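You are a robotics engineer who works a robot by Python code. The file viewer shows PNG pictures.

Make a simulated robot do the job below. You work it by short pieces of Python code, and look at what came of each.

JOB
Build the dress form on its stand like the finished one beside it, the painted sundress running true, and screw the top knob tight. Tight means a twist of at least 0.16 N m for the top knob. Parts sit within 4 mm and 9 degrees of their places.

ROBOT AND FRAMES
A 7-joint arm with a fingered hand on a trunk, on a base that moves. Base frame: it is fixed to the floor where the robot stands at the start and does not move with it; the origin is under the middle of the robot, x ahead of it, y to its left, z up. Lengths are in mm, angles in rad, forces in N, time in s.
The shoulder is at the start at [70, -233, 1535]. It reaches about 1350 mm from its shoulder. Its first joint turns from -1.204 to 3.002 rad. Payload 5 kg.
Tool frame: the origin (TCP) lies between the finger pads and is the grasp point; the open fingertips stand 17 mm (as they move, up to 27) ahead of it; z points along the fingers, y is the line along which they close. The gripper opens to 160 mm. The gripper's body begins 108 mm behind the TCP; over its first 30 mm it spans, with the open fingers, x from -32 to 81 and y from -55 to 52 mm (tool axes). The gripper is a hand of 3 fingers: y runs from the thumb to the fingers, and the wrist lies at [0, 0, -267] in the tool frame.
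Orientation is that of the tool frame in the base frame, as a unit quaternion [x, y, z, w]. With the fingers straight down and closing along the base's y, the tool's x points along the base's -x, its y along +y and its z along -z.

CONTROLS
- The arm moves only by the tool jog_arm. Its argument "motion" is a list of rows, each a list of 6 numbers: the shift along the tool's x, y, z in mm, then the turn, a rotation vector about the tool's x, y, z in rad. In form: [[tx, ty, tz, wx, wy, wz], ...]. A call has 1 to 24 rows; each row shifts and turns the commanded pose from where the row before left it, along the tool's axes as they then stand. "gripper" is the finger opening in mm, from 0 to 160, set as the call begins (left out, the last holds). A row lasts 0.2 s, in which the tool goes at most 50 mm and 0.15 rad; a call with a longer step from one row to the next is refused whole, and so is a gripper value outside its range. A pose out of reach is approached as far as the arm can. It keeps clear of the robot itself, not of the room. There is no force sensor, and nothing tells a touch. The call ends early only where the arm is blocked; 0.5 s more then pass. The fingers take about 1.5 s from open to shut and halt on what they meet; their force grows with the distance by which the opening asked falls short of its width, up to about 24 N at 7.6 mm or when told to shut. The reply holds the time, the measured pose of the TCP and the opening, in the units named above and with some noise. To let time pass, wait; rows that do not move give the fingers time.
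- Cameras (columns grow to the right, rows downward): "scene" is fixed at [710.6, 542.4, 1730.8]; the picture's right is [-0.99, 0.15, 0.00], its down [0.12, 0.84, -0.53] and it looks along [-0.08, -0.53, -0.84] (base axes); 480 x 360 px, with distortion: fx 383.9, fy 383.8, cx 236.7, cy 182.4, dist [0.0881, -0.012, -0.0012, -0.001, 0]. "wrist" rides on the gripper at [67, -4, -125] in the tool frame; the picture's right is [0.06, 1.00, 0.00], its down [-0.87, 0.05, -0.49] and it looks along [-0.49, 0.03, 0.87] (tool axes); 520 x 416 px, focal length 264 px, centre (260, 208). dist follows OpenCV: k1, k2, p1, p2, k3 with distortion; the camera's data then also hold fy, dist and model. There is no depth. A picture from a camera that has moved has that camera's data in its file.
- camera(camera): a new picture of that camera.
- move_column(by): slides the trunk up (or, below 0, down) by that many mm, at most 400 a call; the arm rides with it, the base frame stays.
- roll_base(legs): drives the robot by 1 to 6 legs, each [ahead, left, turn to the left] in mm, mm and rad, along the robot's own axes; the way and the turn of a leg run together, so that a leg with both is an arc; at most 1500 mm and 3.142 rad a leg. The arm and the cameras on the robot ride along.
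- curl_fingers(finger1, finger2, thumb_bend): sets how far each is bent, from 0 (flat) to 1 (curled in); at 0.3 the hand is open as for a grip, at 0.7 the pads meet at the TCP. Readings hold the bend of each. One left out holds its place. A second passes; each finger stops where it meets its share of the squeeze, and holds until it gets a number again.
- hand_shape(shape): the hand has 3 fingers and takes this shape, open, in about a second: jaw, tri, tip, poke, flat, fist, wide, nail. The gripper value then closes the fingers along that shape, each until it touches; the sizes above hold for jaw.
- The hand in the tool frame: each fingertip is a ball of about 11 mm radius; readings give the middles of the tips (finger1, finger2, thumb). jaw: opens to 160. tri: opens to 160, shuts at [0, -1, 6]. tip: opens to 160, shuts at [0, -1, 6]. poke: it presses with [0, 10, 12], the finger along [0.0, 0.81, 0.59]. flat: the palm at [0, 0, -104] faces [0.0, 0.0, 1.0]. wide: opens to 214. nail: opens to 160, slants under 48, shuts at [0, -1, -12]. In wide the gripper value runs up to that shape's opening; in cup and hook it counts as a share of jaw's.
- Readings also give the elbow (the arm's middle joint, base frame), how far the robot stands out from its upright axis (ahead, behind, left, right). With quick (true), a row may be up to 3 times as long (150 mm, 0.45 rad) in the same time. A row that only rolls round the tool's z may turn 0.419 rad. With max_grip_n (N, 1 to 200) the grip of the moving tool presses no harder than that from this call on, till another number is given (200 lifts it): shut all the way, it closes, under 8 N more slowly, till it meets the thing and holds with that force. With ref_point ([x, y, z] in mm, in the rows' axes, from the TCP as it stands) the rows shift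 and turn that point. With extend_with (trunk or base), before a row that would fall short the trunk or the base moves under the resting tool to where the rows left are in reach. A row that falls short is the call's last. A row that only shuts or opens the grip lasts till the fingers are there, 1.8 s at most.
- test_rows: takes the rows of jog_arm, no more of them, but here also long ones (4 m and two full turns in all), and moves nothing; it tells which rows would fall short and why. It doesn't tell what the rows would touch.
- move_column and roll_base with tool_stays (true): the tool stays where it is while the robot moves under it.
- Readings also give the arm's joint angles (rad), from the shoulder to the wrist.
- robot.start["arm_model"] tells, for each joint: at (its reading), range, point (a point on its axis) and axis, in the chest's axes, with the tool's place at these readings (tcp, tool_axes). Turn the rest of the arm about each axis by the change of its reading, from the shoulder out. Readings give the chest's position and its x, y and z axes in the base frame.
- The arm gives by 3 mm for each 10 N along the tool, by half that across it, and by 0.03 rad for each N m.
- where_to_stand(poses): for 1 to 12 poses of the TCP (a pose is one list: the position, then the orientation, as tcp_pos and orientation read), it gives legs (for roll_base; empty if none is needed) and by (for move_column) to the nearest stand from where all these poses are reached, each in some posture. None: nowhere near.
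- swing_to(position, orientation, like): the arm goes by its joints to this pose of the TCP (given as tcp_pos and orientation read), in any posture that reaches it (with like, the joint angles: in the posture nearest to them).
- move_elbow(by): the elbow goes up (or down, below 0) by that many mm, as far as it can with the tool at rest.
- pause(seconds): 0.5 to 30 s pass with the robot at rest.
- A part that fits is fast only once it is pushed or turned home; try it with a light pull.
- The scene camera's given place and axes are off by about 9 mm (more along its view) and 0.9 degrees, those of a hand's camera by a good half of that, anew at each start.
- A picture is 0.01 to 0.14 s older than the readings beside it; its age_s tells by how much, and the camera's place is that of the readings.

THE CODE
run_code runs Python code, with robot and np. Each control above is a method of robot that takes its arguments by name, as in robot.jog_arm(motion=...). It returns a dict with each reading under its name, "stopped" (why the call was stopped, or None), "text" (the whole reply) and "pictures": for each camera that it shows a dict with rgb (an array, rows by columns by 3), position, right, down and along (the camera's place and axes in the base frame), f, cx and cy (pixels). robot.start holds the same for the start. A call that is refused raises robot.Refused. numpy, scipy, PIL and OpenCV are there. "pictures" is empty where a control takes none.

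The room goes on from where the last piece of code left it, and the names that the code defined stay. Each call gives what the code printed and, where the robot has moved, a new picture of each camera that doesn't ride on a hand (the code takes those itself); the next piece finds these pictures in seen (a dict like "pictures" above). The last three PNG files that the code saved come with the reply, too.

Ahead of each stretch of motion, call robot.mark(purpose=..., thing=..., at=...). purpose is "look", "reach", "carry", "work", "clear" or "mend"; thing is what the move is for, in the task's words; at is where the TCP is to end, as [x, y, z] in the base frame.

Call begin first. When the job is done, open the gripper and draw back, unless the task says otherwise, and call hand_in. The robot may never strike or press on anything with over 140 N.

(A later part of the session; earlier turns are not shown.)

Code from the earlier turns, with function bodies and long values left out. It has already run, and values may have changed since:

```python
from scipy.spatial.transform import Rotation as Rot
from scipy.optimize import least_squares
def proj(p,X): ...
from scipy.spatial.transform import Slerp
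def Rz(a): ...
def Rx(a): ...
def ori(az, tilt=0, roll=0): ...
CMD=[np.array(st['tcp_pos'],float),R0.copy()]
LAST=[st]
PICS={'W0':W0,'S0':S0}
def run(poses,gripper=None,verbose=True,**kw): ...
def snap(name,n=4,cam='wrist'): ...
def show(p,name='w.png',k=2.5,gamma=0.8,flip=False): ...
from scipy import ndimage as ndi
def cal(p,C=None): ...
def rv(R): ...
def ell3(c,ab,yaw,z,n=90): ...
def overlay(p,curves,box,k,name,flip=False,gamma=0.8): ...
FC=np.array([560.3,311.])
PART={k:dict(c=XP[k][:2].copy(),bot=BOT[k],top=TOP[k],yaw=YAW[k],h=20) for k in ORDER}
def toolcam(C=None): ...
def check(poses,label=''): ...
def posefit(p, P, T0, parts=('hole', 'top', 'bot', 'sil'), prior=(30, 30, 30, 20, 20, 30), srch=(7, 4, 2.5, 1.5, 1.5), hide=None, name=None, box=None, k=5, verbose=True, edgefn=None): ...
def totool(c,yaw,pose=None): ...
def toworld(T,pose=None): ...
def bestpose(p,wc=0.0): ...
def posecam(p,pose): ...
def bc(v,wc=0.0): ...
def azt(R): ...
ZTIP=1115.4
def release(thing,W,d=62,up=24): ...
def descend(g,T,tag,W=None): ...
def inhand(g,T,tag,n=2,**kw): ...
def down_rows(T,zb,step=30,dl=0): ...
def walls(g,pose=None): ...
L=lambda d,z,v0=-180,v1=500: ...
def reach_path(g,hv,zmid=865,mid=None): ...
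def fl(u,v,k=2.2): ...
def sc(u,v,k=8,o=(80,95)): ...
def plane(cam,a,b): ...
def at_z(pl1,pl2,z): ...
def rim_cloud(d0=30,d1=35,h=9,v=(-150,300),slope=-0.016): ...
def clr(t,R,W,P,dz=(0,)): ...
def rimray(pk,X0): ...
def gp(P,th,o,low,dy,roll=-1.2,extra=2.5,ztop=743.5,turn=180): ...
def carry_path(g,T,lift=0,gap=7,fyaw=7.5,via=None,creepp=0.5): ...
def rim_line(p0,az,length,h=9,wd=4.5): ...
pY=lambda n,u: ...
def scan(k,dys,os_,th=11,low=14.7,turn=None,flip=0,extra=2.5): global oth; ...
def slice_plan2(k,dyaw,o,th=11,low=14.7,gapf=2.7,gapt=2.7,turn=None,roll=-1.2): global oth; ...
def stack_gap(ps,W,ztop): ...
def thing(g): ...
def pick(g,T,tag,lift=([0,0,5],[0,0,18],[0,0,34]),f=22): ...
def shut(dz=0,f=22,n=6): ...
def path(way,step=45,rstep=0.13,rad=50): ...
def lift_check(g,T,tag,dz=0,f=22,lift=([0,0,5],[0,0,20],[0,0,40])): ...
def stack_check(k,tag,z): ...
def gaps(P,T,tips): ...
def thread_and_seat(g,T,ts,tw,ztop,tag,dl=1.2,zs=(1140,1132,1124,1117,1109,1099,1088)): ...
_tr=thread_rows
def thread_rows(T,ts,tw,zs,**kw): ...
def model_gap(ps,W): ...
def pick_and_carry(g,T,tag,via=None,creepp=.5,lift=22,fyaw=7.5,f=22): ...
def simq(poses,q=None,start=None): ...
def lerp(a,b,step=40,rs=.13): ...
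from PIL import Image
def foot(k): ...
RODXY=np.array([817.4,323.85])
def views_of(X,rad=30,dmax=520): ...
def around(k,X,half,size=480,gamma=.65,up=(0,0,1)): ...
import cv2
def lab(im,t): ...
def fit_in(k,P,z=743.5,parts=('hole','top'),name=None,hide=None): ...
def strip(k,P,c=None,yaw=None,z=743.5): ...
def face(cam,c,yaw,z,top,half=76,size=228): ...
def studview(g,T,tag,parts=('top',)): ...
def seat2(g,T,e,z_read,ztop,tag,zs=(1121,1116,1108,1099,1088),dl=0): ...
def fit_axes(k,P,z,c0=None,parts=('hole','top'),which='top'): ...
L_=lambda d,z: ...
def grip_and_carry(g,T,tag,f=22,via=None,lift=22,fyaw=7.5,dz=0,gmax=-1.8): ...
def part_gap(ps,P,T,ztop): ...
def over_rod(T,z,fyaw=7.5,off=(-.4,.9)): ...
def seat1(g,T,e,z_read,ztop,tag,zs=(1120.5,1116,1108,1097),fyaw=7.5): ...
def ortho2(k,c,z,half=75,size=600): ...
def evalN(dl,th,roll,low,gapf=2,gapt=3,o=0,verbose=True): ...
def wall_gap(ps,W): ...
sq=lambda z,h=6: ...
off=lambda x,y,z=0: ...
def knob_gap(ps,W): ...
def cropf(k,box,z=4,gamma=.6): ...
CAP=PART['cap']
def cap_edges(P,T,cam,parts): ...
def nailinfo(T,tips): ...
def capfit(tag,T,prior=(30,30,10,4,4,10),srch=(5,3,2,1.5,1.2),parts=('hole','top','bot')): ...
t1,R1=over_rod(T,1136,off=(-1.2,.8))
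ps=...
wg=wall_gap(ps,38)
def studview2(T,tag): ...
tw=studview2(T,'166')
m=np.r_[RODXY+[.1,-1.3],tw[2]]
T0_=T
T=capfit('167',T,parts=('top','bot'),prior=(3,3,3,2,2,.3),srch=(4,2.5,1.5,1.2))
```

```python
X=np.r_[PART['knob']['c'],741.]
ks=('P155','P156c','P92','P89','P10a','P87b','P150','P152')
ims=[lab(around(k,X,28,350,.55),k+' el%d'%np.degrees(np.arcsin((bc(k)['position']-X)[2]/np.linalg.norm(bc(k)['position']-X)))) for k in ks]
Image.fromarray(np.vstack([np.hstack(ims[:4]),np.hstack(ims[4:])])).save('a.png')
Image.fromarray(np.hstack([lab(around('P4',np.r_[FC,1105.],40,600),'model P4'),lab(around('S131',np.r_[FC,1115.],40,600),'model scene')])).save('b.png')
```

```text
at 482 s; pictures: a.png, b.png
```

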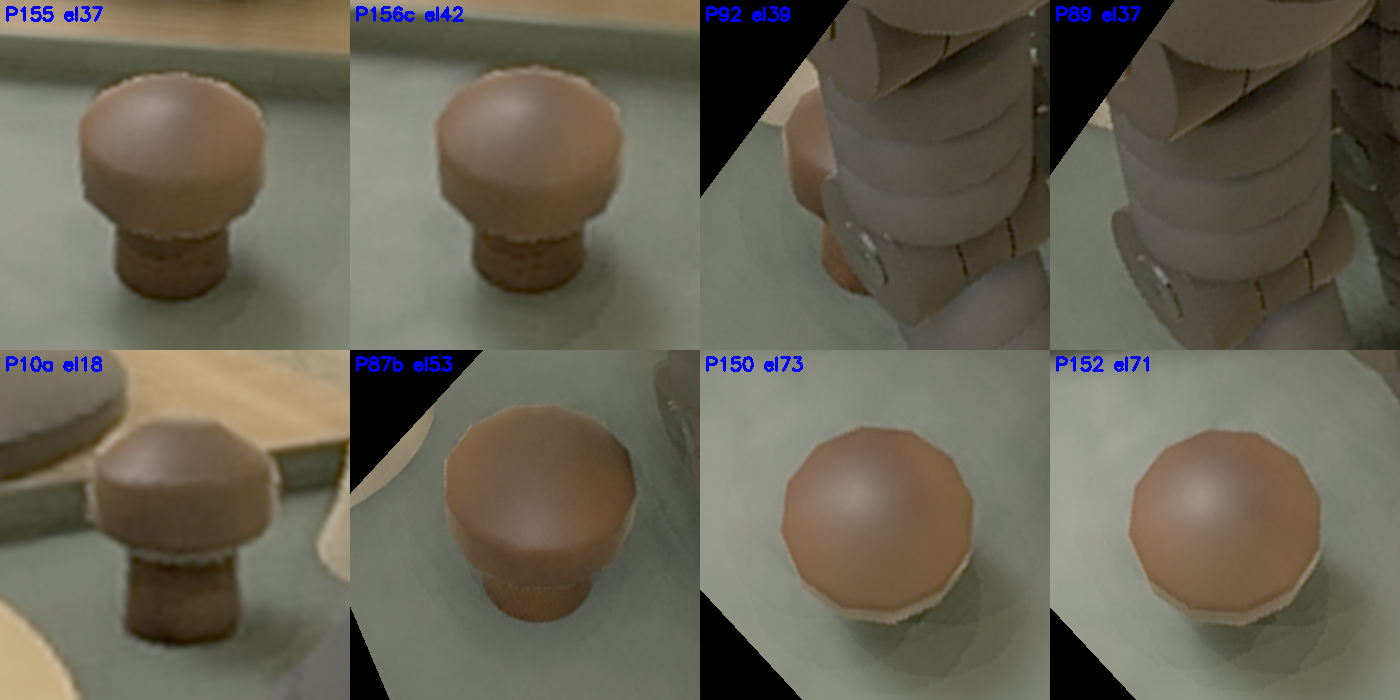

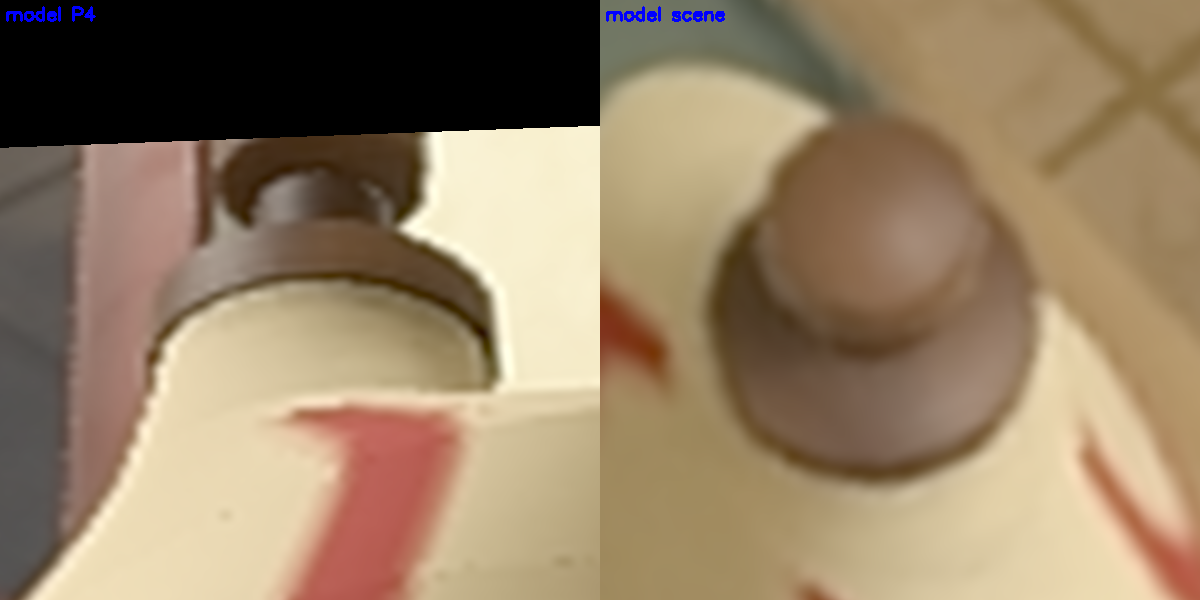

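```python
from scipy.spatial import ConvexHull
KP=dict(R1=15.,z1=28.,R0=14.6,z0=17.,Rt=6.5,zt=33.,rs=9.)
def knob_edges(P,T,cam,parts):
    t,R=T; a=np.arange(12)*np.pi/6; ring=lambda r,z:np.c_[r*np.cos(a),r*np.sin(a),0*a+z]
    V=np.vstack([ring(P['R0'],P['z0']),ring(P['R1'],P['z1']),ring(P['Rt'],P['zt'])]); uv=proj(cam,V@R.T+t); H=ConvexHull(uv); h=H.vertices; pts=[];tan=[];lb=[]
    for i,j in zip(h,np.roll(h,-1)):
        L=np.linalg.norm(V[j]-V[i])
        for s in np.linspace(.15,.85,max(2,int(L/1.5))): pts.append(V[i]*(1-s)+V[j]*s); tan.append((V[j]-V[i])/L); lb.append('head')
    if 'stem' in parts:
        c=R.T@(cam['position']-t); a0=np.arctan2(c[1],c[0]); w=np.arccos(min(1,P['rs']/np.hypot(*c[:2]))); Q=[];Tq=[]
        for b in np.linspace(-w*.92,w*.92,21): Q.append([P['rs']*np.cos(a0+b),P['rs']*np.sin(a0+b),0]); Tq.append([-np.sin(a0+b),np.cos(a0+b),0])
        for b in(-w,w):
            for z in np.arange(1,P['z0'],1.5): Q.append([P['rs']*np.cos(a0+b),P['rs']*np.sin(a0+b),z]); Tq.append([0,0,1.])
        Q=np.array(Q); u=proj(cam,Q@R.T+t); out=(u@H.equations[:,:2].T+H.equations[:,2]).max(1)>1.5
        pts+=list(Q[out]); tan+=list(np.array(Tq)[out]); lb+=['stem']*int(out.sum())
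    return np.array(pts),np.array(tan),np.array(lb)
def edge_res(k,P,T):
    p=PICS[k]; cam=dict(toolcam(),rgb=p['rgb']); img=np.sqrt(np.clip(p['rgb'],0,255)*255); M_,Tn,lb=knob_edges(P,T,cam,('head','stem')); X=M_@T[1].T+T[0]; uv=proj(cam,X); d=proj(cam,X+Tn@T[1].T*.2)-uv; d/=np.linalg.norm(d,axis=1,keepdims=True); n=np.c_[-d[:,1],d[:,0]]
    rr=np.arange(-2.4,2.41,.2); Q=uv[:,None]+rr[None,:,None]*n[:,None]; C=np.stack([ndi.map_coordinates(img[...,i],[Q[...,1],Q[...,0]],order=1) for i in range(3)],-1); ch=C[...,0]-C[...,1]
    gq=np.abs(ndi.gaussian_filter1d(ch,3,axis=1,order=1))+.25*np.linalg.norm(ndi.gaussian_filter1d(C,3,axis=1,order=1),axis=-1); w=np.clip(gq-.7*gq.max(1,keepdims=True),0,None); off=(w*rr).sum(1)/w.sum(1)
    return uv+off[:,None]*n
from scipy.spatial import cKDTree
def sil_dist(E,P,T):
    cam=toolcam(); M_,Tn,lb=knob_edges(P,T,cam,('head','stem')); X=M_@T[1].T+T[0]; uv=proj(cam,X); d=proj(cam,X+Tn@T[1].T*.2)-uv; d/=np.linalg.norm(d,axis=1,keepdims=True); j=cKDTree(uv).query(E)[1]; return (E-uv[j])[:,0]*-d[j,1]+(E-uv[j])[:,1]*d[j,0]
vs=('P155','P156c','P10a','P87b','P150','P152'); keys=list(KP); x=np.r_[[KP[k] for k in keys],0.,np.zeros(2*len(vs))]
def mk(x,i): 
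    return dict(zip(keys,x[:7])),totool([*(PART['knob']['c']+x[8+2*i:10+2*i]),723.7],x[7],bestpose(PICS[vs[i]]))
best_=None
for y0 in(0,10,20):
    x[7]=y0; xx=x.copy()
    for it in range(5):
        Es=[edge_res(k,*mk(xx,i)) for i,k in enumerate(vs)]
        s=least_squares(lambda z:np.r_[np.concatenate([sil_dist(Es[i],*mk(z,i)) for i in range(len(vs))]),(z[:7]-x[:7])/3,z[8:]/5],xx,loss='soft_l1',f_scale=.4,diff_step=None,max_nfev=12,x_scale=1.); xx=s.x
    print(y0,s.cost,xx.round(2))
    if best_ is None or s.cost<best_[0]: best_=(s.cost,xx)
xx=best_[1]; ims=[]
for i,k in enumerate(vs):
    P_,T_=mk(xx,i); M_=knob_edges(P_,T_,toolcam(),('head','stem'))[0]; uv=np.array([519,415])-proj(toolcam(),M_@T_[1].T+T_[0]); c_=uv.mean(0).astype(int); box=(c_[0]-40,c_[1]-40,c_[0]+40,c_[1]+40)
    a_=np.pad(np.clip(PICS[k]['rgb'],0,255)[::-1,::-1],((50,50),(50,50),(0,0)))[box[1]+50:box[3]+50,box[0]+50:box[2]+50]; im=np.array(Image.fromarray(((a_/255)**.6*255).astype(np.uint8)).resize((480,480),Image.BICUBIC))
    for u in uv: cv2.circle(im,tuple(np.round(((u-box[:2]+.5)*6-.5)*16).astype(int)),20,(0,255,0),-1,cv2.LINE_AA,4)
    ims.append(im)
Image.fromarray(np.vstack([np.hstack(ims[:3]),np.hstack(ims[3:])])).save('a.png')
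```

```text
0 29.56598323064937 [14.54 28.62 14.28 17.51  6.94 33.01  9.3   7.23 -0.03 -2.03  0.76 -0.78  1.   -0.46 -0.25 -1.88  0.38 -1.94 -0.03 -2.65]
10 31.908028923550802 [14.5  28.64 14.35 17.59  9.09 32.36  9.27  7.85 -0.01 -2.07  0.77 -0.75  0.94 -0.51 -0.2  -1.69  0.36 -1.9  -0.02 -2.58]
20 27.381329390284087 [14.49 28.63 14.34 17.57  6.95 33.03  9.3   8.16 -0.03 -1.99  0.78 -0.74  0.96 -0.51 -0.24 -1.97  0.37 -1.9  -0.01 -2.55]
at 482 s; pictures: a.png
```

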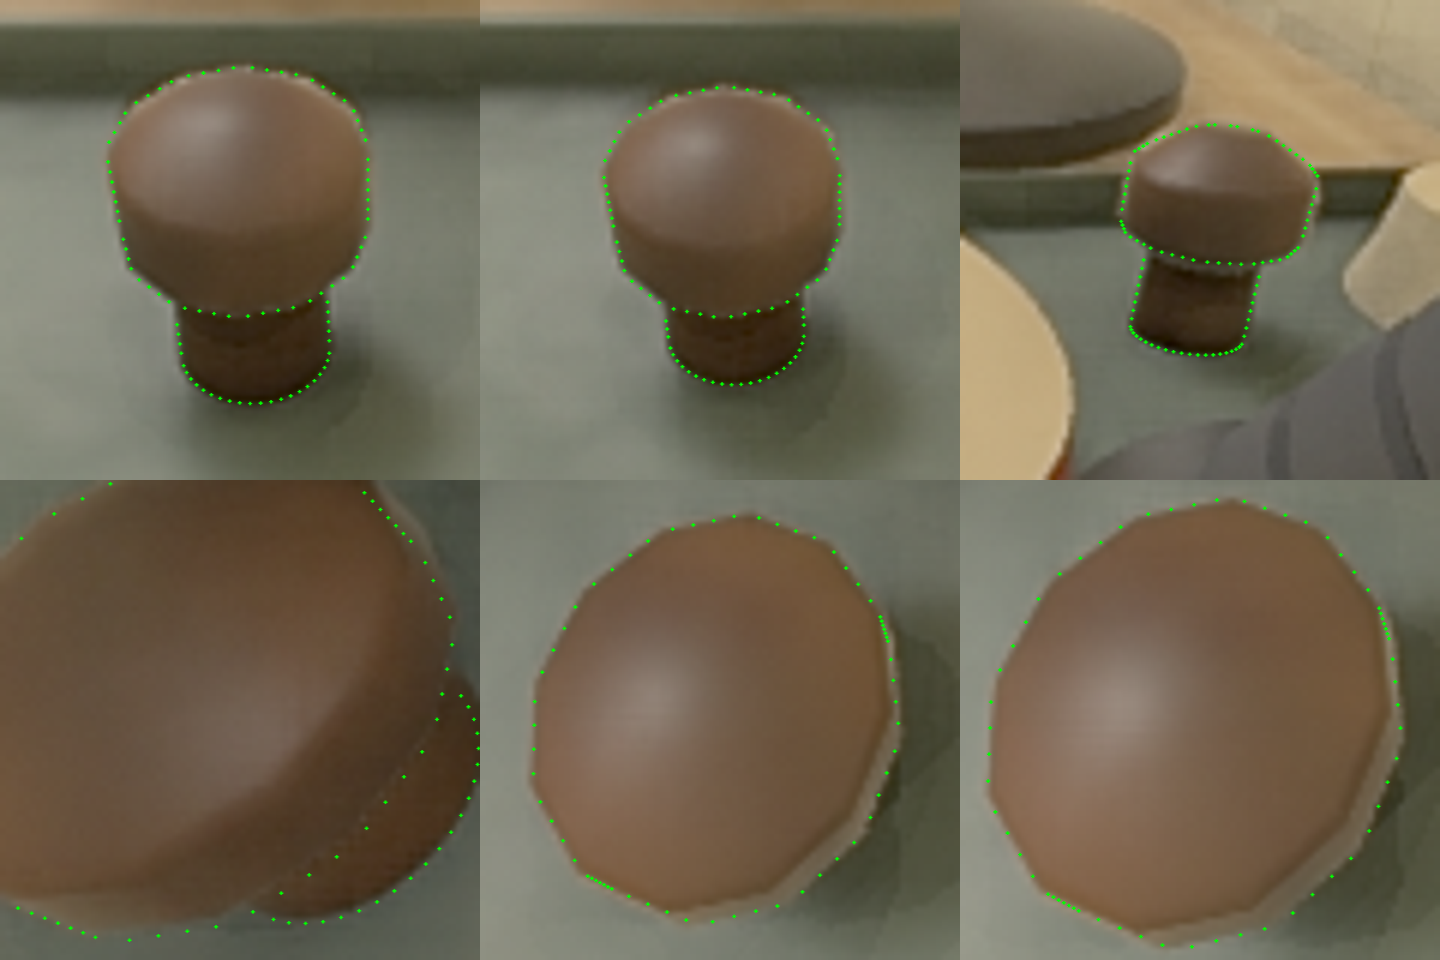

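```python
KP=dict(R1=14.5,z1=28.6,R0=14.4,z0=17.5,Rt=7.,zt=33.,rs=9.2); KC=np.array([853.8,154.0]); KN=np.r_[KC,0]
Rk=ori(113,0); TK=np.array([0,2.4,28.7]); tk=np.r_[KC,723.7]-Rk@TK; hv=tk+[0,0,38]
a=CMD[0].copy(); R=CMD[1]; u=R[:,0]*[1,1,0]
rel=[(a+u*4+[0,0,10],R),(a+u*22+[0,0,26],R),(a+u*48+[0,0,32],R)]; b=rel[-1][0]
CM=list(CMD); CMD[0]=b.copy()
ps=path([(np.array([780,165,1105.]),ori(35,4),80),(np.array([835,125,920.]),ori(92,1),90),(hv+[-2,-4,36],Rk,20),(hv,Rk)],rstep=0.146)
CMD[0],CMD[1]=CM
print(wall_gap(rel+ps,160),wall_gap(ps+[(tk,Rk)],40),model_gap(rel+ps,160)); okk=check(rel+ps)
for (t,R_) in rel+ps+[(tk,Rk)]: print(t.round(),np.round(azt(R_),1),stack_gap([(t,R_)],160,1060),stack_gap([(t,R_)],40,1060))
```

```text
[99, 117, 143, 144, 146, 140, 125, 110, 95, 80, 65, 52, 41, 32, 24, 14, 8, 4, 3] [144, 146, 147, 141, 129, 117, 104, 91, 80, 70, 62, 54, 44, 37, 33, 32, 32] 115
 n 19 err 0.0 arm clear [ 75. 197. 105.] hand-model 130 swing 115..136 marg [1.13 1.17 0.23 0.51 0.21 1.95 1.61] qend [ 1.47  0.77 -2.33  1.45 -0.74  0.02 -0.87]
    every row is in reach
[ 812.  323. 1105.] [8.4 5.6] (30, 56) (25, 13)
[ 794.  320. 1121.] [8.4 5.6] (46, 66) (41, 13)
[ 768.  317. 1127.] [8.4 5.6] (55, 76) (49, 28)
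[ 770.  296. 1124.] [11.9  5.4] (49, 62) (46, 21)
[ 773.  256. 1118.] [19.   4.9] (41, 44) (41, 31)
[ 777.  216. 1110.] [26.3  4.5] (36, 50) (38, 54)
[ 784.  182. 1091.] [33.8  4.1] (32, 71) (42, 82)
[ 789.  167. 1074.] [41.4  3.7] (41, 89) (47, 96)
[ 794.  157. 1056.] [49.   3.3] (53, 105) (52, 108)
[ 801.  150. 1035.] [56.6  2.9] (63, 118) (61, 120)
[ 808.  144. 1010.] [64.2  2.5] (72, 129) (69, 130)
[815. 140. 986.] [71.8  2.1] (81, 133) (77, 133)
[822. 136. 964.] [79.4  1.7] (74, 134) (74, 134)
[827. 134. 943.] [87.   1.3] (69, 135) (69, 135)
[834. 133. 917.] [94.2  0.9] (69, 136) (69, 136)
[843. 137. 878.] [101.4   0.6] (65, 127) (65, 127)
[850. 146. 844.] [109.    0.2] (57, 115) (57, 115)
[855. 153. 811.] [113.   0.] (43, 108) (43, 108)
[856. 155. 790.] [113.   0.] (40, 106) (40, 106)
[856. 155. 752.] [113.   0.] (40, 106) (40, 106)
at 482 s; pictures: scene
```

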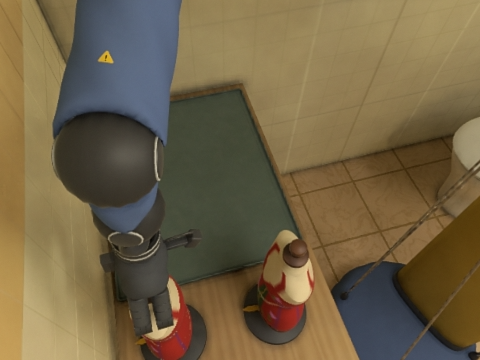

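```python
def knobfit(tag,T,prior=(30,30,4,.5,.5,10),srch=(6,4,2.5,1.5,1.2),parts=('head','stem'),n=5,name='f.png',verbose=True):
    p=snap('P'+tag,n); T2=posefit(p,KP,T,parts=parts,prior=prior,edgefn=knob_edges,srch=srch,name=name,verbose=False)
    if verbose:
        tp=(np.array(p['read']['fingertips'])-T2[0])@T2[1]; print('T',T2[0],'read',toworld(T2,bestpose(p)),'h',tp[:,2].round(1),'gap',(np.hypot(*tp[:,:2].T)-14.1-[11,11,12]).round(1))
    return T2
if okk:
    robot.mark(purpose='clear',thing='neck cap',at=[float(v) for v in rel[-1][0]])
    r=robot.hand_shape(shape='jaw'); LAST[0]=r; print(r['width'],r['stopped'])
    run(rel,max_grip_n=200); p=snap('P168',5); show(p,'a.png',2,.6,flip=True)
    Tc=posefit(p,CAP,totool([*RODXY,1099.5],7.5),parts=('top','bot'),prior=(10,10,5,.5,.5,.3),edgefn=cap_edges,srch=(4,2.5,1.5,1.2),verbose=False); print('cap',toworld(Tc,bestpose(p)))
    robot.mark(purpose='reach',thing='top knob',at=[float(v) for v in tk])
    r=run(ps,gripper=38); T=knobfit('169',totool([*KC+[0,2],723.7],8)); print(toworld(T)); show(PICS['P169'],'w.png',2,.55,flip=True)
```

```text
157.0 None
t 484.0 tcp [ 768.9  316.6 1127.6] err [0.42 0.04 0.98] rot [-0.19 -0.05 -0.28] w 159.7 q [1.812, 0.789, -2.019, 1.977, -1.255, -0.056, 1.405] elbow [678.0, -79.0, 1625.1] None
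cap (array([ 817.79,  324.91, 1100.01]), np.float64(7.346851979185352), array([-0.07, -0.22]))
t 487.7 tcp [853.7 152.9 789.7] err [-2.31 -2.04 -0.7 ] rot [-0.48  0.32 -0.25] w 37.5 q [1.407, 0.826, -2.166, 1.456, -0.857, -0.04, -0.93] elbow [667.7, -104.3, 1438.7] None
T [-2.31 -0.69 66.54] read (array([853.7 , 154.96, 723.12]), np.float64(6.3685221768483595), array([0.2 , 0.19])) h [60.4 60.8 62.4] gap [9.8 7.3 4.2]
(array([855.75, 157.33, 723.86]), np.float64(6.486527908018548), array([ 0.03, -0.1 ]))
at 488 s; pictures: scene, a.png, f.png, w.png
```

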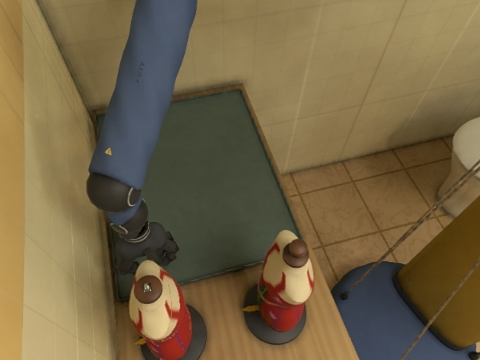

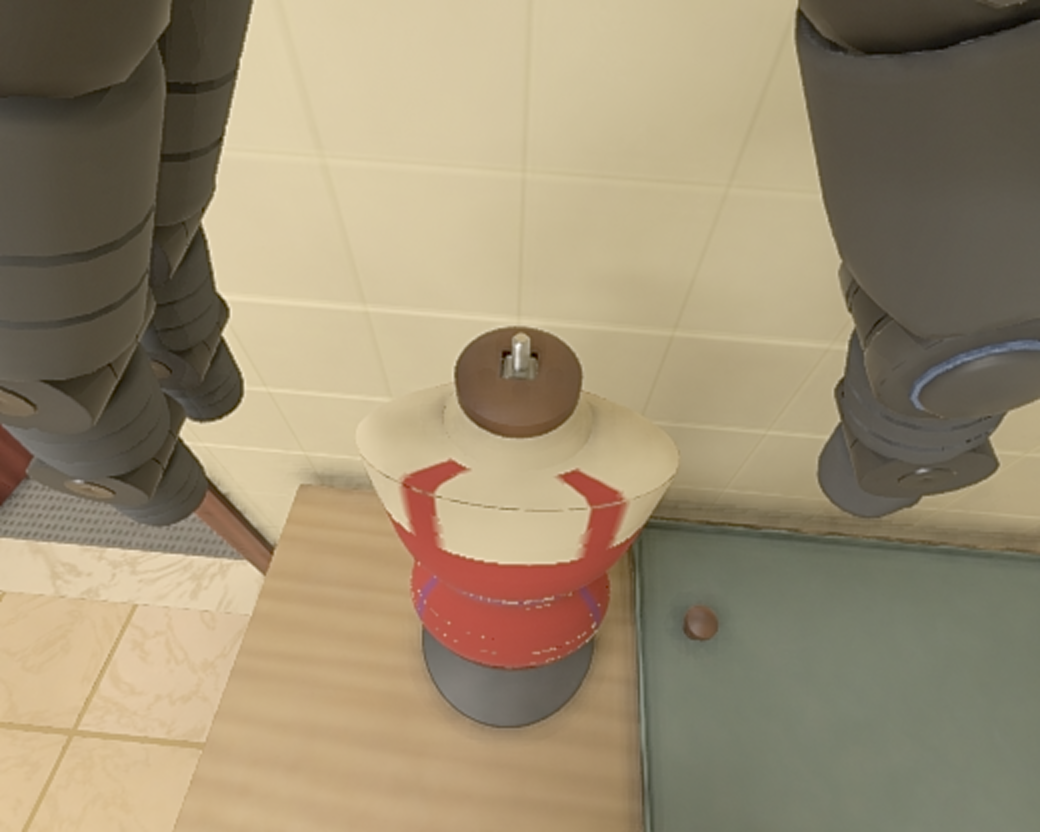

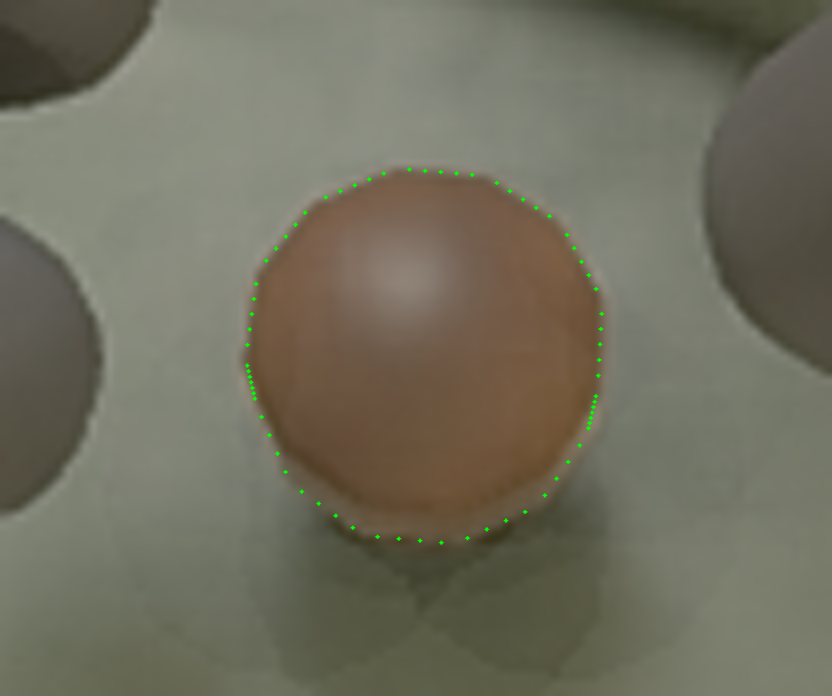

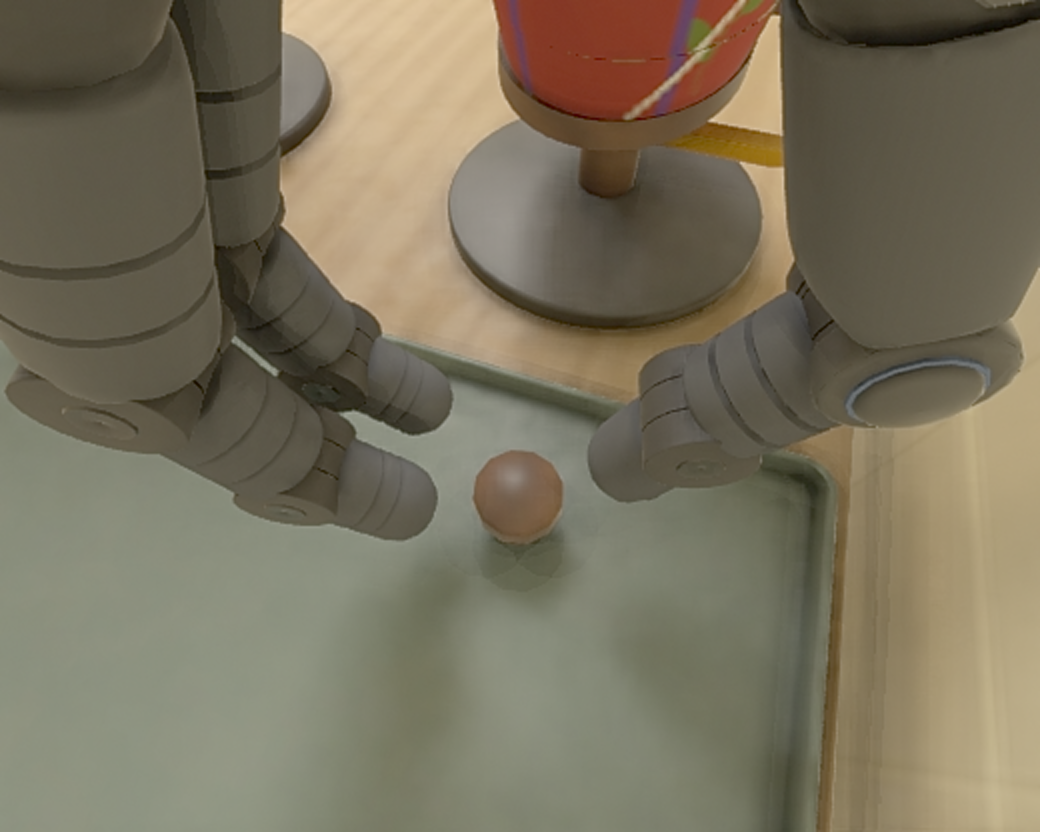

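```python
cK=toworld(T)[0]; TK=np.array([0,2.2,28.4]); R=ori(112,0); t=np.r_[cK[:2],724.0]-R@TK; a=CMD[0].copy(); sl=Slerp([0,1],Rot.from_matrix([CMD[1],R]))
ps=[(np.r_[a[:2]+(t-a)[:2]*s,t[2]+(a[2]-t[2])*u],sl(s).as_matrix()) for s,u in((.5,.88),(.95,.62),(1,.3),(1,.08),(1,0))]
r=run(ps); T=knobfit('170',totool(np.r_[cK[:2],723.9],6.5),srch=(4,2.5,1.5,1.2)); print(r['fingertips'],T[0]-TK)
```

```text
t 488.9 tcp [855.1 155.9 752.6] err [-2.69 -2.26  0.2 ] rot [-0.51  0.48  0.02] w 37.5 q [1.347, 0.791, -2.159, 1.384, -0.82, -0.031, -0.935] elbow [668.5, -86.0, 1414.2] None
T [ 0.6   2.8  29.05] read (array([853.37, 153.43, 723.39]), np.float64(8.125856504030825), array([0.44, 0.04])) h [22.9 23.2 25. ] gap [5.4 5.6 7.6]
[[15.2, 29.6, 6.2], [-15.3, 29.0, 5.7], [0.3, -30.9, 4.1]] [0.6  0.6  0.65]
at 489 s; pictures: scene, f.png
```

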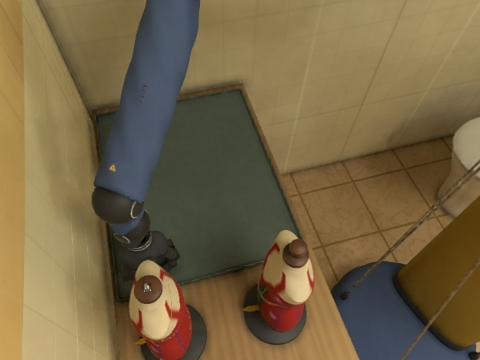

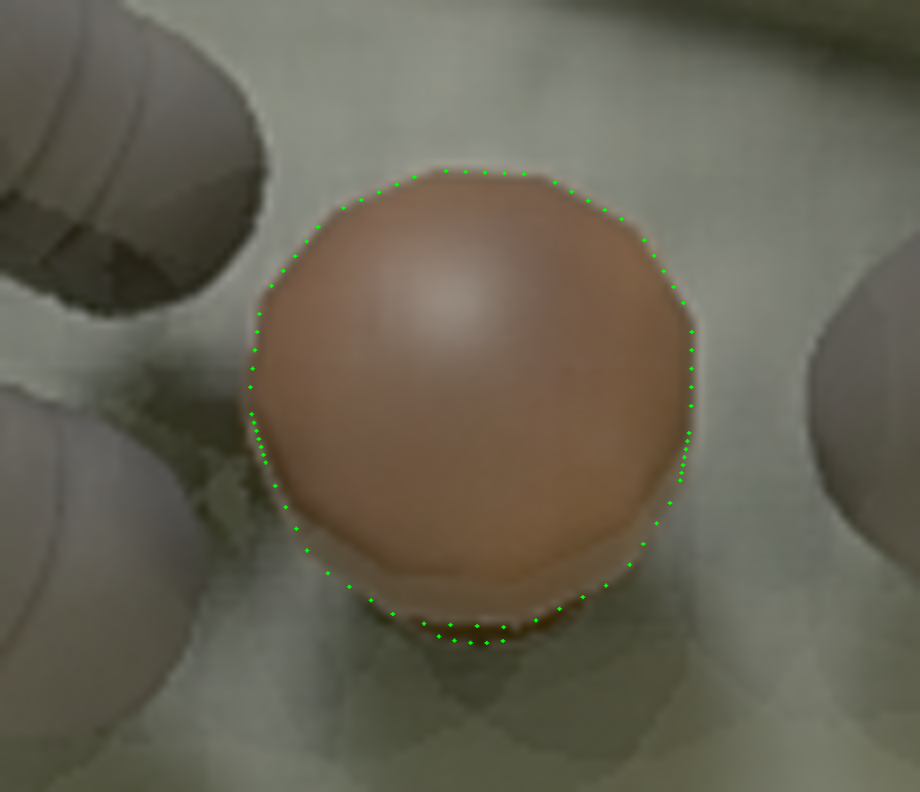

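```python
t=CMD[0]+CMD[1]@np.array([.6,.5,.7])
r=run([(t,CMD[1])]*7,gripper=0,max_grip_n=7.5); print(r['fingertips'])
T0_=T; T=knobfit('171',(TK,T[1]),prior=(30,30,2,3,3,10),srch=(4,2.5,1.5,1.2)); print(np.degrees(rv(T[1]@T0_[1].T)))
```

```text
t 490.4 tcp [855.8 155.7 751.7] err [-1.75 -1.71  0.  ] rot [-0.51  0.48  0.02] w 20.6 q [1.346, 0.791, -2.159, 1.384, -0.819, -0.033, -0.937] elbow [668.5, -86.0, 1414.2] None
[[15.4, 21.5, 5.6], [-15.2, 20.2, 6.4], [0.1, -21.6, 4.8]]
T [ 0.41  2.87 27.62] read (array([853.99, 154.49, 724.38]), np.float64(8.496938421236106), array([-0.31, -0.69])) h [22.5 21.3 22.4] gap [-1.6 -1.8 -1.3]
[ 0.93 -0.37 -0.39]
at 490 s; pictures: scene, f.png
```

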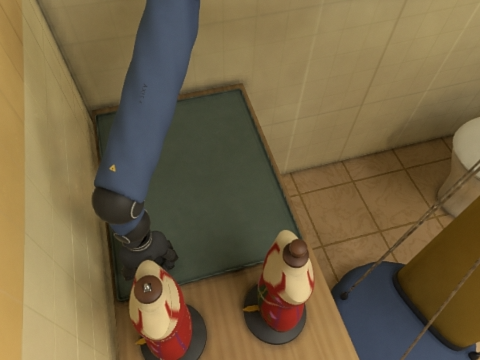

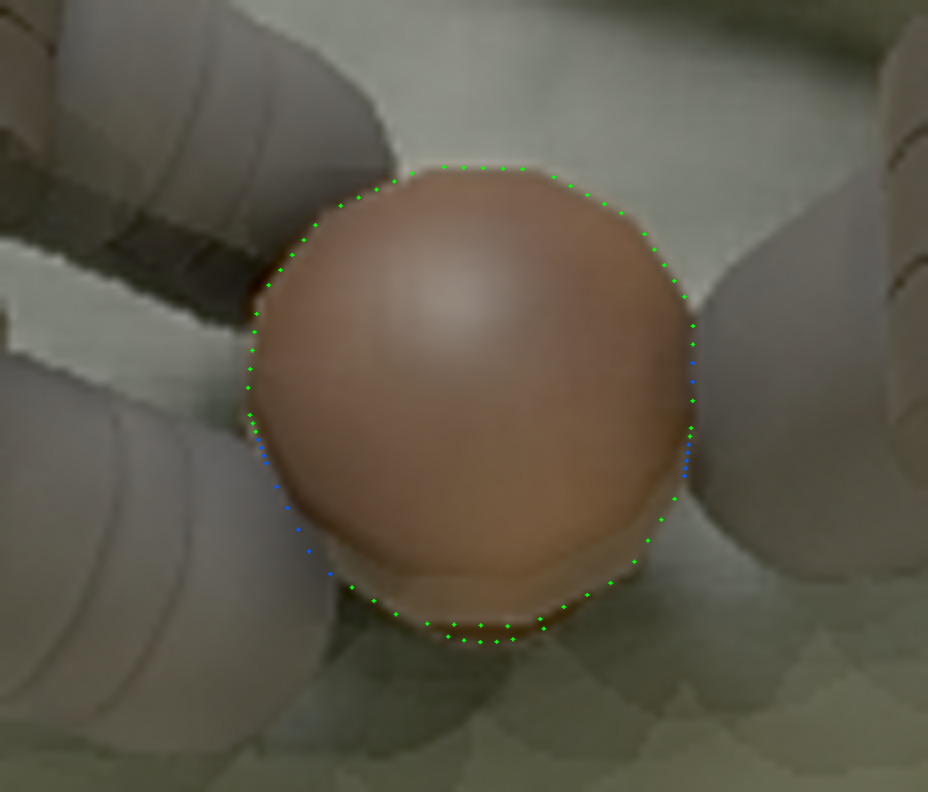

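```python
TKh=np.array([.4,2.8,28.]); R1=ori(241,0); t1=np.r_[RODXY+[-.6,1.2],1126]-R1@TKh; a=CMD[0].copy()
ps=path([(a+[0,0,22],CMD[1],10),(np.array([832,150,930.]),ori(160,0),100),(np.array([822,215,1172.]),ori(218,0),100),(t1+[0,0,18],R1,30),(t1,R1)],rstep=.146)
wg=wall_gap(ps,22); print(wg,model_gap(ps,22),[stack_gap([q],22,1090) for q in ps])
kb=np.array([t+R@TKh for t,R in ps]); print(np.c_[np.hypot(*(kb[:,:2]-RODXY).T),kb[:,2]].round().tolist())
okk=min(wg)>12 and check(ps)
```

```text
[30, 36, 45, 56, 59, 56, 54, 51, 50, 49, 49, 51, 54, 58, 62, 61, 54, 53] 178 [(38, 104), (38, 104), (38, 105), (42, 105), (46, 108), (33, 96), (20, 84), (7, 73), (-4, 63), (-14, 53), (3, 46), (16, 51), (24, 63), (38, 66), (60, 57), (64, 40), (62, 35), (46, 22)]
[[172.0, 746.0], [173.0, 770.0], [173.0, 796.0], [174.0, 823.0], [174.0, 850.0], [173.0, 880.0], [169.0, 911.0], [165.0, 940.0], [158.0, 971.0], [150.0, 1004.0], [140.0, 1038.0], [131.0, 1069.0], [120.0, 1095.0], [107.0, 1115.0], [77.0, 1140.0], [38.0, 1144.0], [8.0, 1142.0], [1.0, 1126.0]]
 n 18 err 0.0 arm clear [ 75. 195. 104.] hand-model 168 swing 124..129 marg [0.9  1.08 0.26 0.64 0.32 1.76 0.26] qend [ 2.02  0.68 -2.27  1.83 -1.1   0.23 -2.74]
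    every row is in reach
at 490 s; pictures: scene
```

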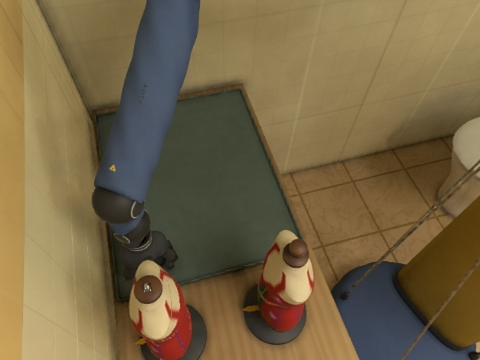

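```python
ps=path([(a+[0,0,22],CMD[1],10),(np.array([835,112,940.]),ori(160,0),100),(np.array([828,160,1180.]),ori(212,0),90),(t1+[0,0,20],R1,30),(t1,R1)],rstep=.146)
wg=wall_gap(ps,22); sg=[stack_gap([q],22,1070) for q in ps]; print(wg,model_gap(ps,22),sg)
kb=np.array([t+R@TKh for t,R in ps]); print(np.c_[np.hypot(*(kb[:,:2]-RODXY).T),kb[:,2]].round().tolist())
if min(wg)>12 and min(s_[0] for s_ in sg)>25 and check(ps):
    robot.mark(purpose='carry',thing='top knob',at=[float(v) for v in t1])
    r=run(ps,max_grip_n=10); T=knobfit('172',(TKh,T[1]),prior=(30,30,1,1.5,1.5,10),srch=(3,2,1.5,1.2),parts=('head',),name=None); show(PICS['P172'],'w.png',2,.6,flip=True)
    print(r['fingertips'],r["joints allow a turn about the tool's z of"])
    def cropk(k,box=(200,170,320,330),z=6,gamma=.55): return cropf(k,box,z,gamma)
    Image.fromarray(cropk('P172')).save('a.png')
```

```text
[30, 37, 46, 57, 60, 57, 55, 53, 52, 51, 51, 53, 55, 59, 62, 60, 54, 53] 178 [(38, 105), (44, 110), (53, 117), (69, 124), (67, 131), (60, 125), (53, 118), (45, 111), (37, 103), (44, 95), (65, 94), (78, 101), (84, 108), (88, 99), (89, 70), (88, 44), (84, 37), (66, 22)]
[[173.0, 746.0], [179.0, 772.0], [186.0, 800.0], [193.0, 828.0], [200.0, 857.0], [204.0, 889.0], [205.0, 922.0], [204.0, 955.0], [199.0, 990.0], [192.0, 1027.0], [184.0, 1065.0], [174.0, 1097.0], [159.0, 1120.0], [129.0, 1142.0], [87.0, 1149.0], [43.0, 1148.0], [7.0, 1144.0], [1.0, 1126.0]]
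 n 18 err 0.0 arm clear [ 75. 196. 105.] hand-model 169 swing 122..129 marg [0.89 1.09 0.25 0.64 0.28 1.77 0.25] qend [ 2.01  0.69 -2.25  1.83 -1.11  0.22 -2.74]
    every row is in reach
t 494.6 tcp [ 813.9  327.1 1153.3] err [-0.26  1.04 -0.7 ] rot [-0.17  0.3  -0.07] w 19.9 q [1.908, 0.726, -2.114, 1.815, -1.213, 0.168, -2.766] elbow [680.8, -49.9, 1660.5] None
T [ 0.38  2.67 27.92] read (array([ 816.32,  325.41, 1124.85]), np.float64(137.28323433059282), array([1.48, 0.56])) h [22.1 21.6 22.7] gap [-1.8 -1.7 -1.5]
[[14.7, 21.7, 6.4], [-15.5, 19.8, 6.3], [0.1, -21.6, 4.8]] [5.76, -0.175]
at 495 s; pictures: scene, w.png, a.png
```

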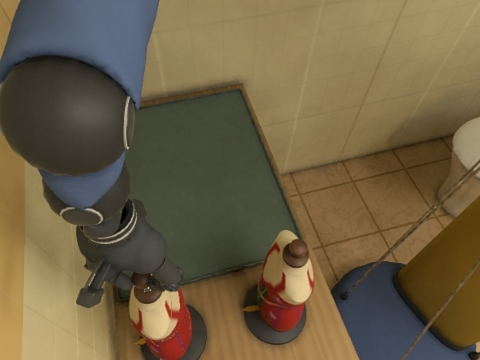

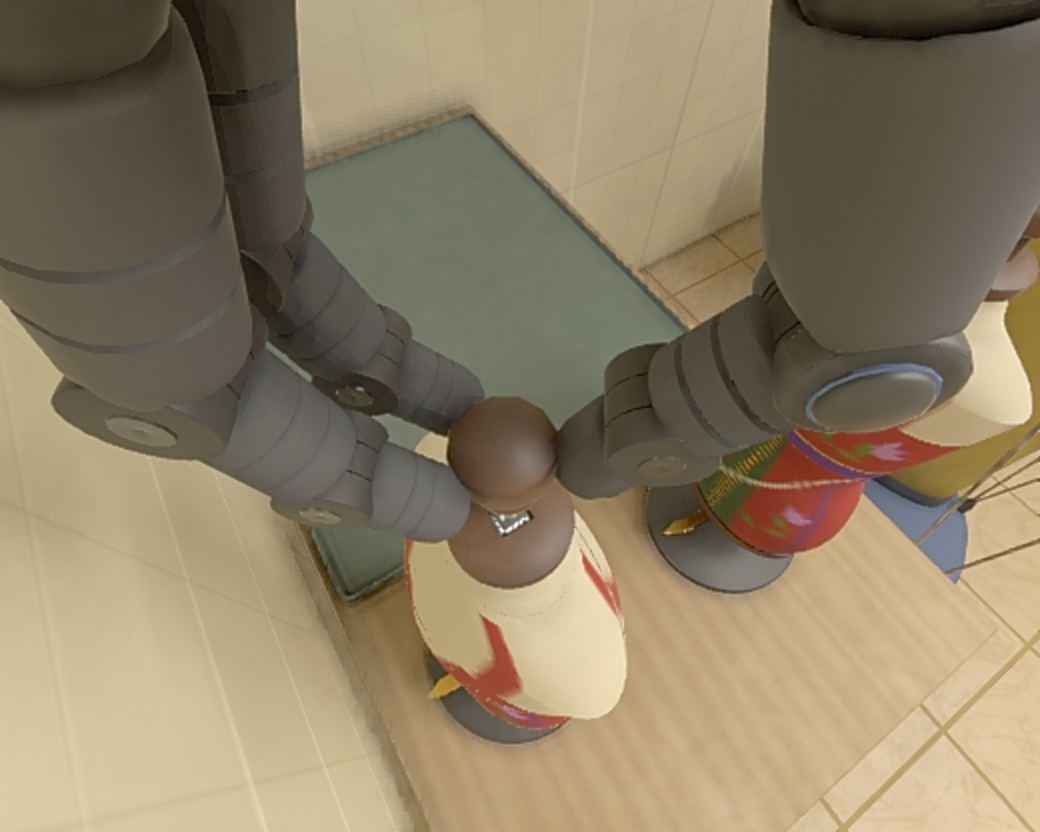

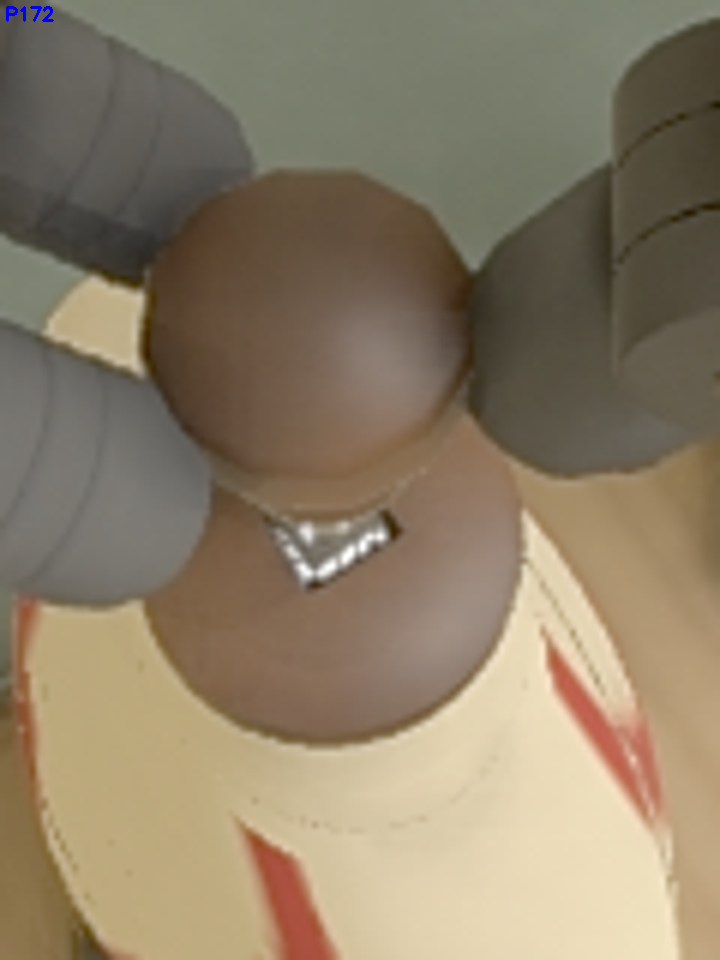

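```python
def knob_hull(T):
    a=np.arange(12)*np.pi/6; ring=lambda r,z:np.c_[r*np.cos(a),r*np.sin(a),0*a+z]
    V=np.vstack([ring(KP['R0']+.8,KP['z0']),ring(KP['R1']+.8,KP['z1']),ring(KP['Rt'],KP['zt']),ring(KP['rs']+.8,0)]); return ConvexHull(proj(toolcam(),V@T[1].T+T[0]))
def cap_under(tag,T,name='f.png',zc=1099.8,c0=None):
    p=PICS['P'+tag]; bp=bestpose(p); H=knob_hull(T)
    def ef(P,Tq,cam,parts):
        M_,Tn,lb=cap_edges(P,Tq,cam,('top','bot')); X=M_@Tq[1].T+Tq[0]; uv=proj(cam,X); Hc=ConvexHull(uv); on=(uv@Hc.equations[:,:2].T+Hc.equations[:,2]).max(1)>-.15; return M_[on],Tn[on],lb[on]
    Tc=posefit(p,CAP,totool([*(RODXY+[-.3,.8] if c0 is None else c0),zc],7.5,bp),parts=('top','bot'),prior=(10,10,.5,.2,.2,.1),edgefn=ef,srch=(4,2.5,1.5,1.2),verbose=False,name=name,hide=lambda uv,lab:(uv@H.equations[:,:2].T+H.equations[:,2]).max(1)<2)
    return Tc,bp
Tc,bp=cap_under('172',T); cw=toworld(Tc,bp)[0]; kw=toworld(T,bp)[0]; print('cap',cw,'knob',kw,'knob-cap',kw-cw, 'head',bp[0]+bp[1]@(T[0]+T[1][:,2]*23)-cw)
s=cal(snap('S172',10,'scene'))
circ=lambda c,r,z:ell3(c,(r,r),0,z,60)
overlay(s,[(circ(RODXY,9.2,kw[2]),(0,255,0)),(circ(RODXY,14.3,kw[2]+17.5),(0,255,255)),(circ(RODXY,2.4,ZTIP),(255,0,0)),(circ(RODXY,23,1088.2),(255,255,0))],(122,258,172,308),18,'s.png',gamma=.55)
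```

```text
cap [ 815.86  325.38 1099.89] knob [ 816.32  325.41 1124.85] knob-cap [ 0.46  0.03 24.96] head [ 1.05  0.25 47.95]
at 495 s; pictures: f.png, s.png
```

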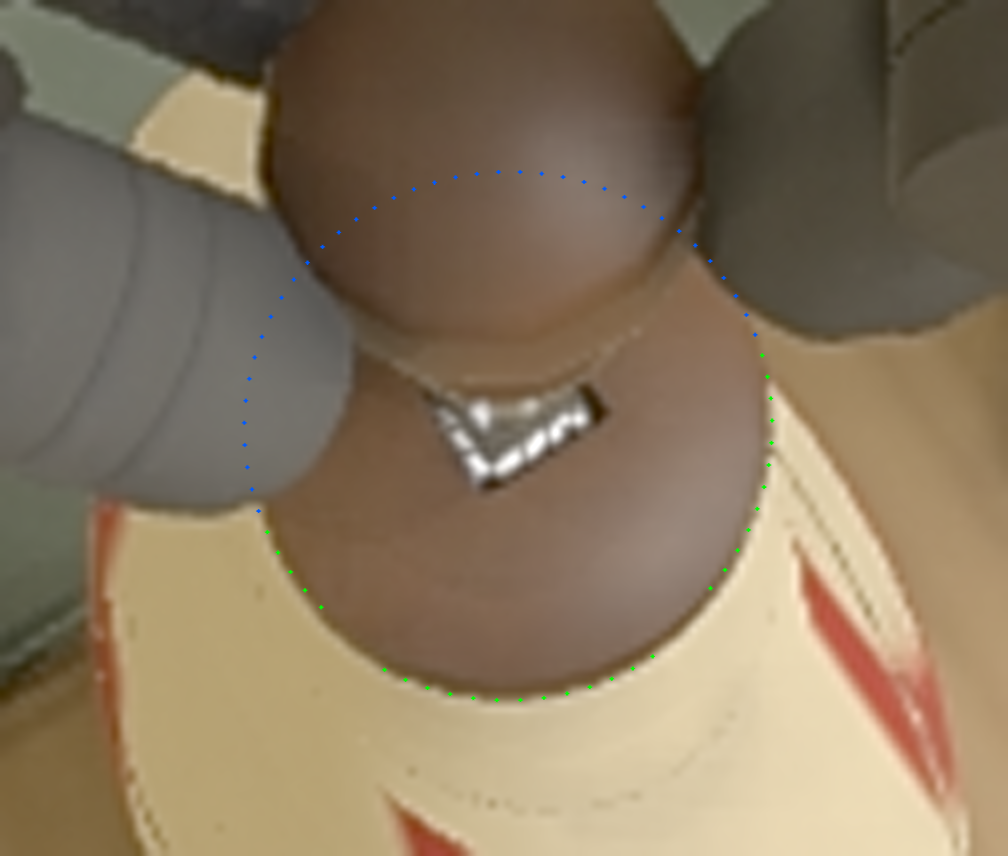

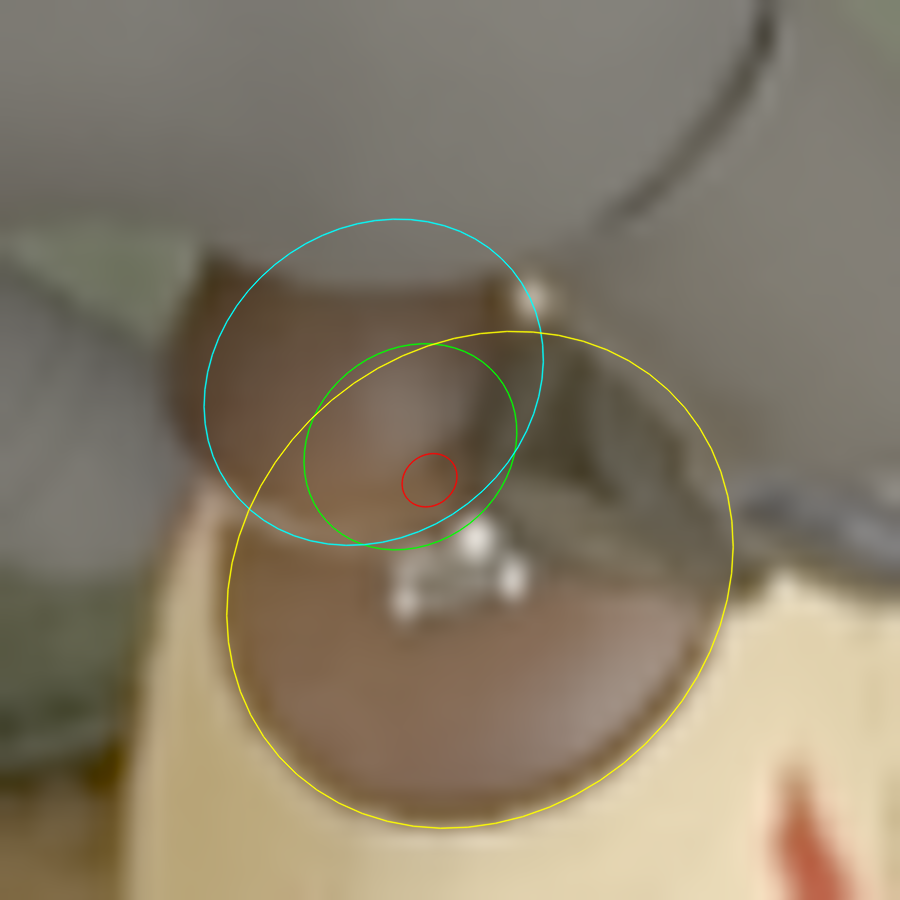

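```python
robot.mark(purpose='carry',thing='top knob',at=[float(v) for v in CMD[0]+[0,0,-12]])
a=CMD[0].copy(); r=run([(a+np.array(v),CMD[1]) for v in((-.4,-.2,-4.),(-.5,-.2,-8.))])
def kstate(tag,T,name='f.png',fitk=True):
    if fitk: T=knobfit(tag,T,prior=(3,3,1,.6,.6,10),srch=(3,2,1.5,1.2),parts=('head',),name='a.png',verbose=False)
    Tc,bp=cap_under(tag,T,name); cw=toworld(Tc,bp)[0]; kw,ky,kt=toworld(T,bp); hw=bp[0]+bp[1]@(T[0]+T[1][:,2]*23)
    print(tag,'T',T[0],'| cap',cw,'| knob z %.1f yaw %.1f'%(kw[2],ky),kt,'| foot-cap',(kw-cw)[:2],'head-cap',(hw-cw)[:2]); return T,kw,cw,hw
T,kw,cw,hw=kstate('173',(T[0],CMD[1].T@Rz(137.3)))
```

```text
t 495.4 tcp [ 813.5  325.8 1145.9] err [-0.16 -0.06 -0.1 ] rot [-0.17  0.3  -0.07] w 19.9 q [1.899, 0.726, -2.115, 1.815, -1.206, 0.157, -2.766] elbow [679.1, -53.3, 1658.7] None
173 T [ 0.9   2.96 27.62] | cap [ 815.81  324.7  1099.93] | knob z 1117.9 yaw 138.3 [0.37 0.15] | foot-cap [0.65 0.47] head-cap [0.8  0.53]
at 495 s; pictures: scene, a.png, f.png
```

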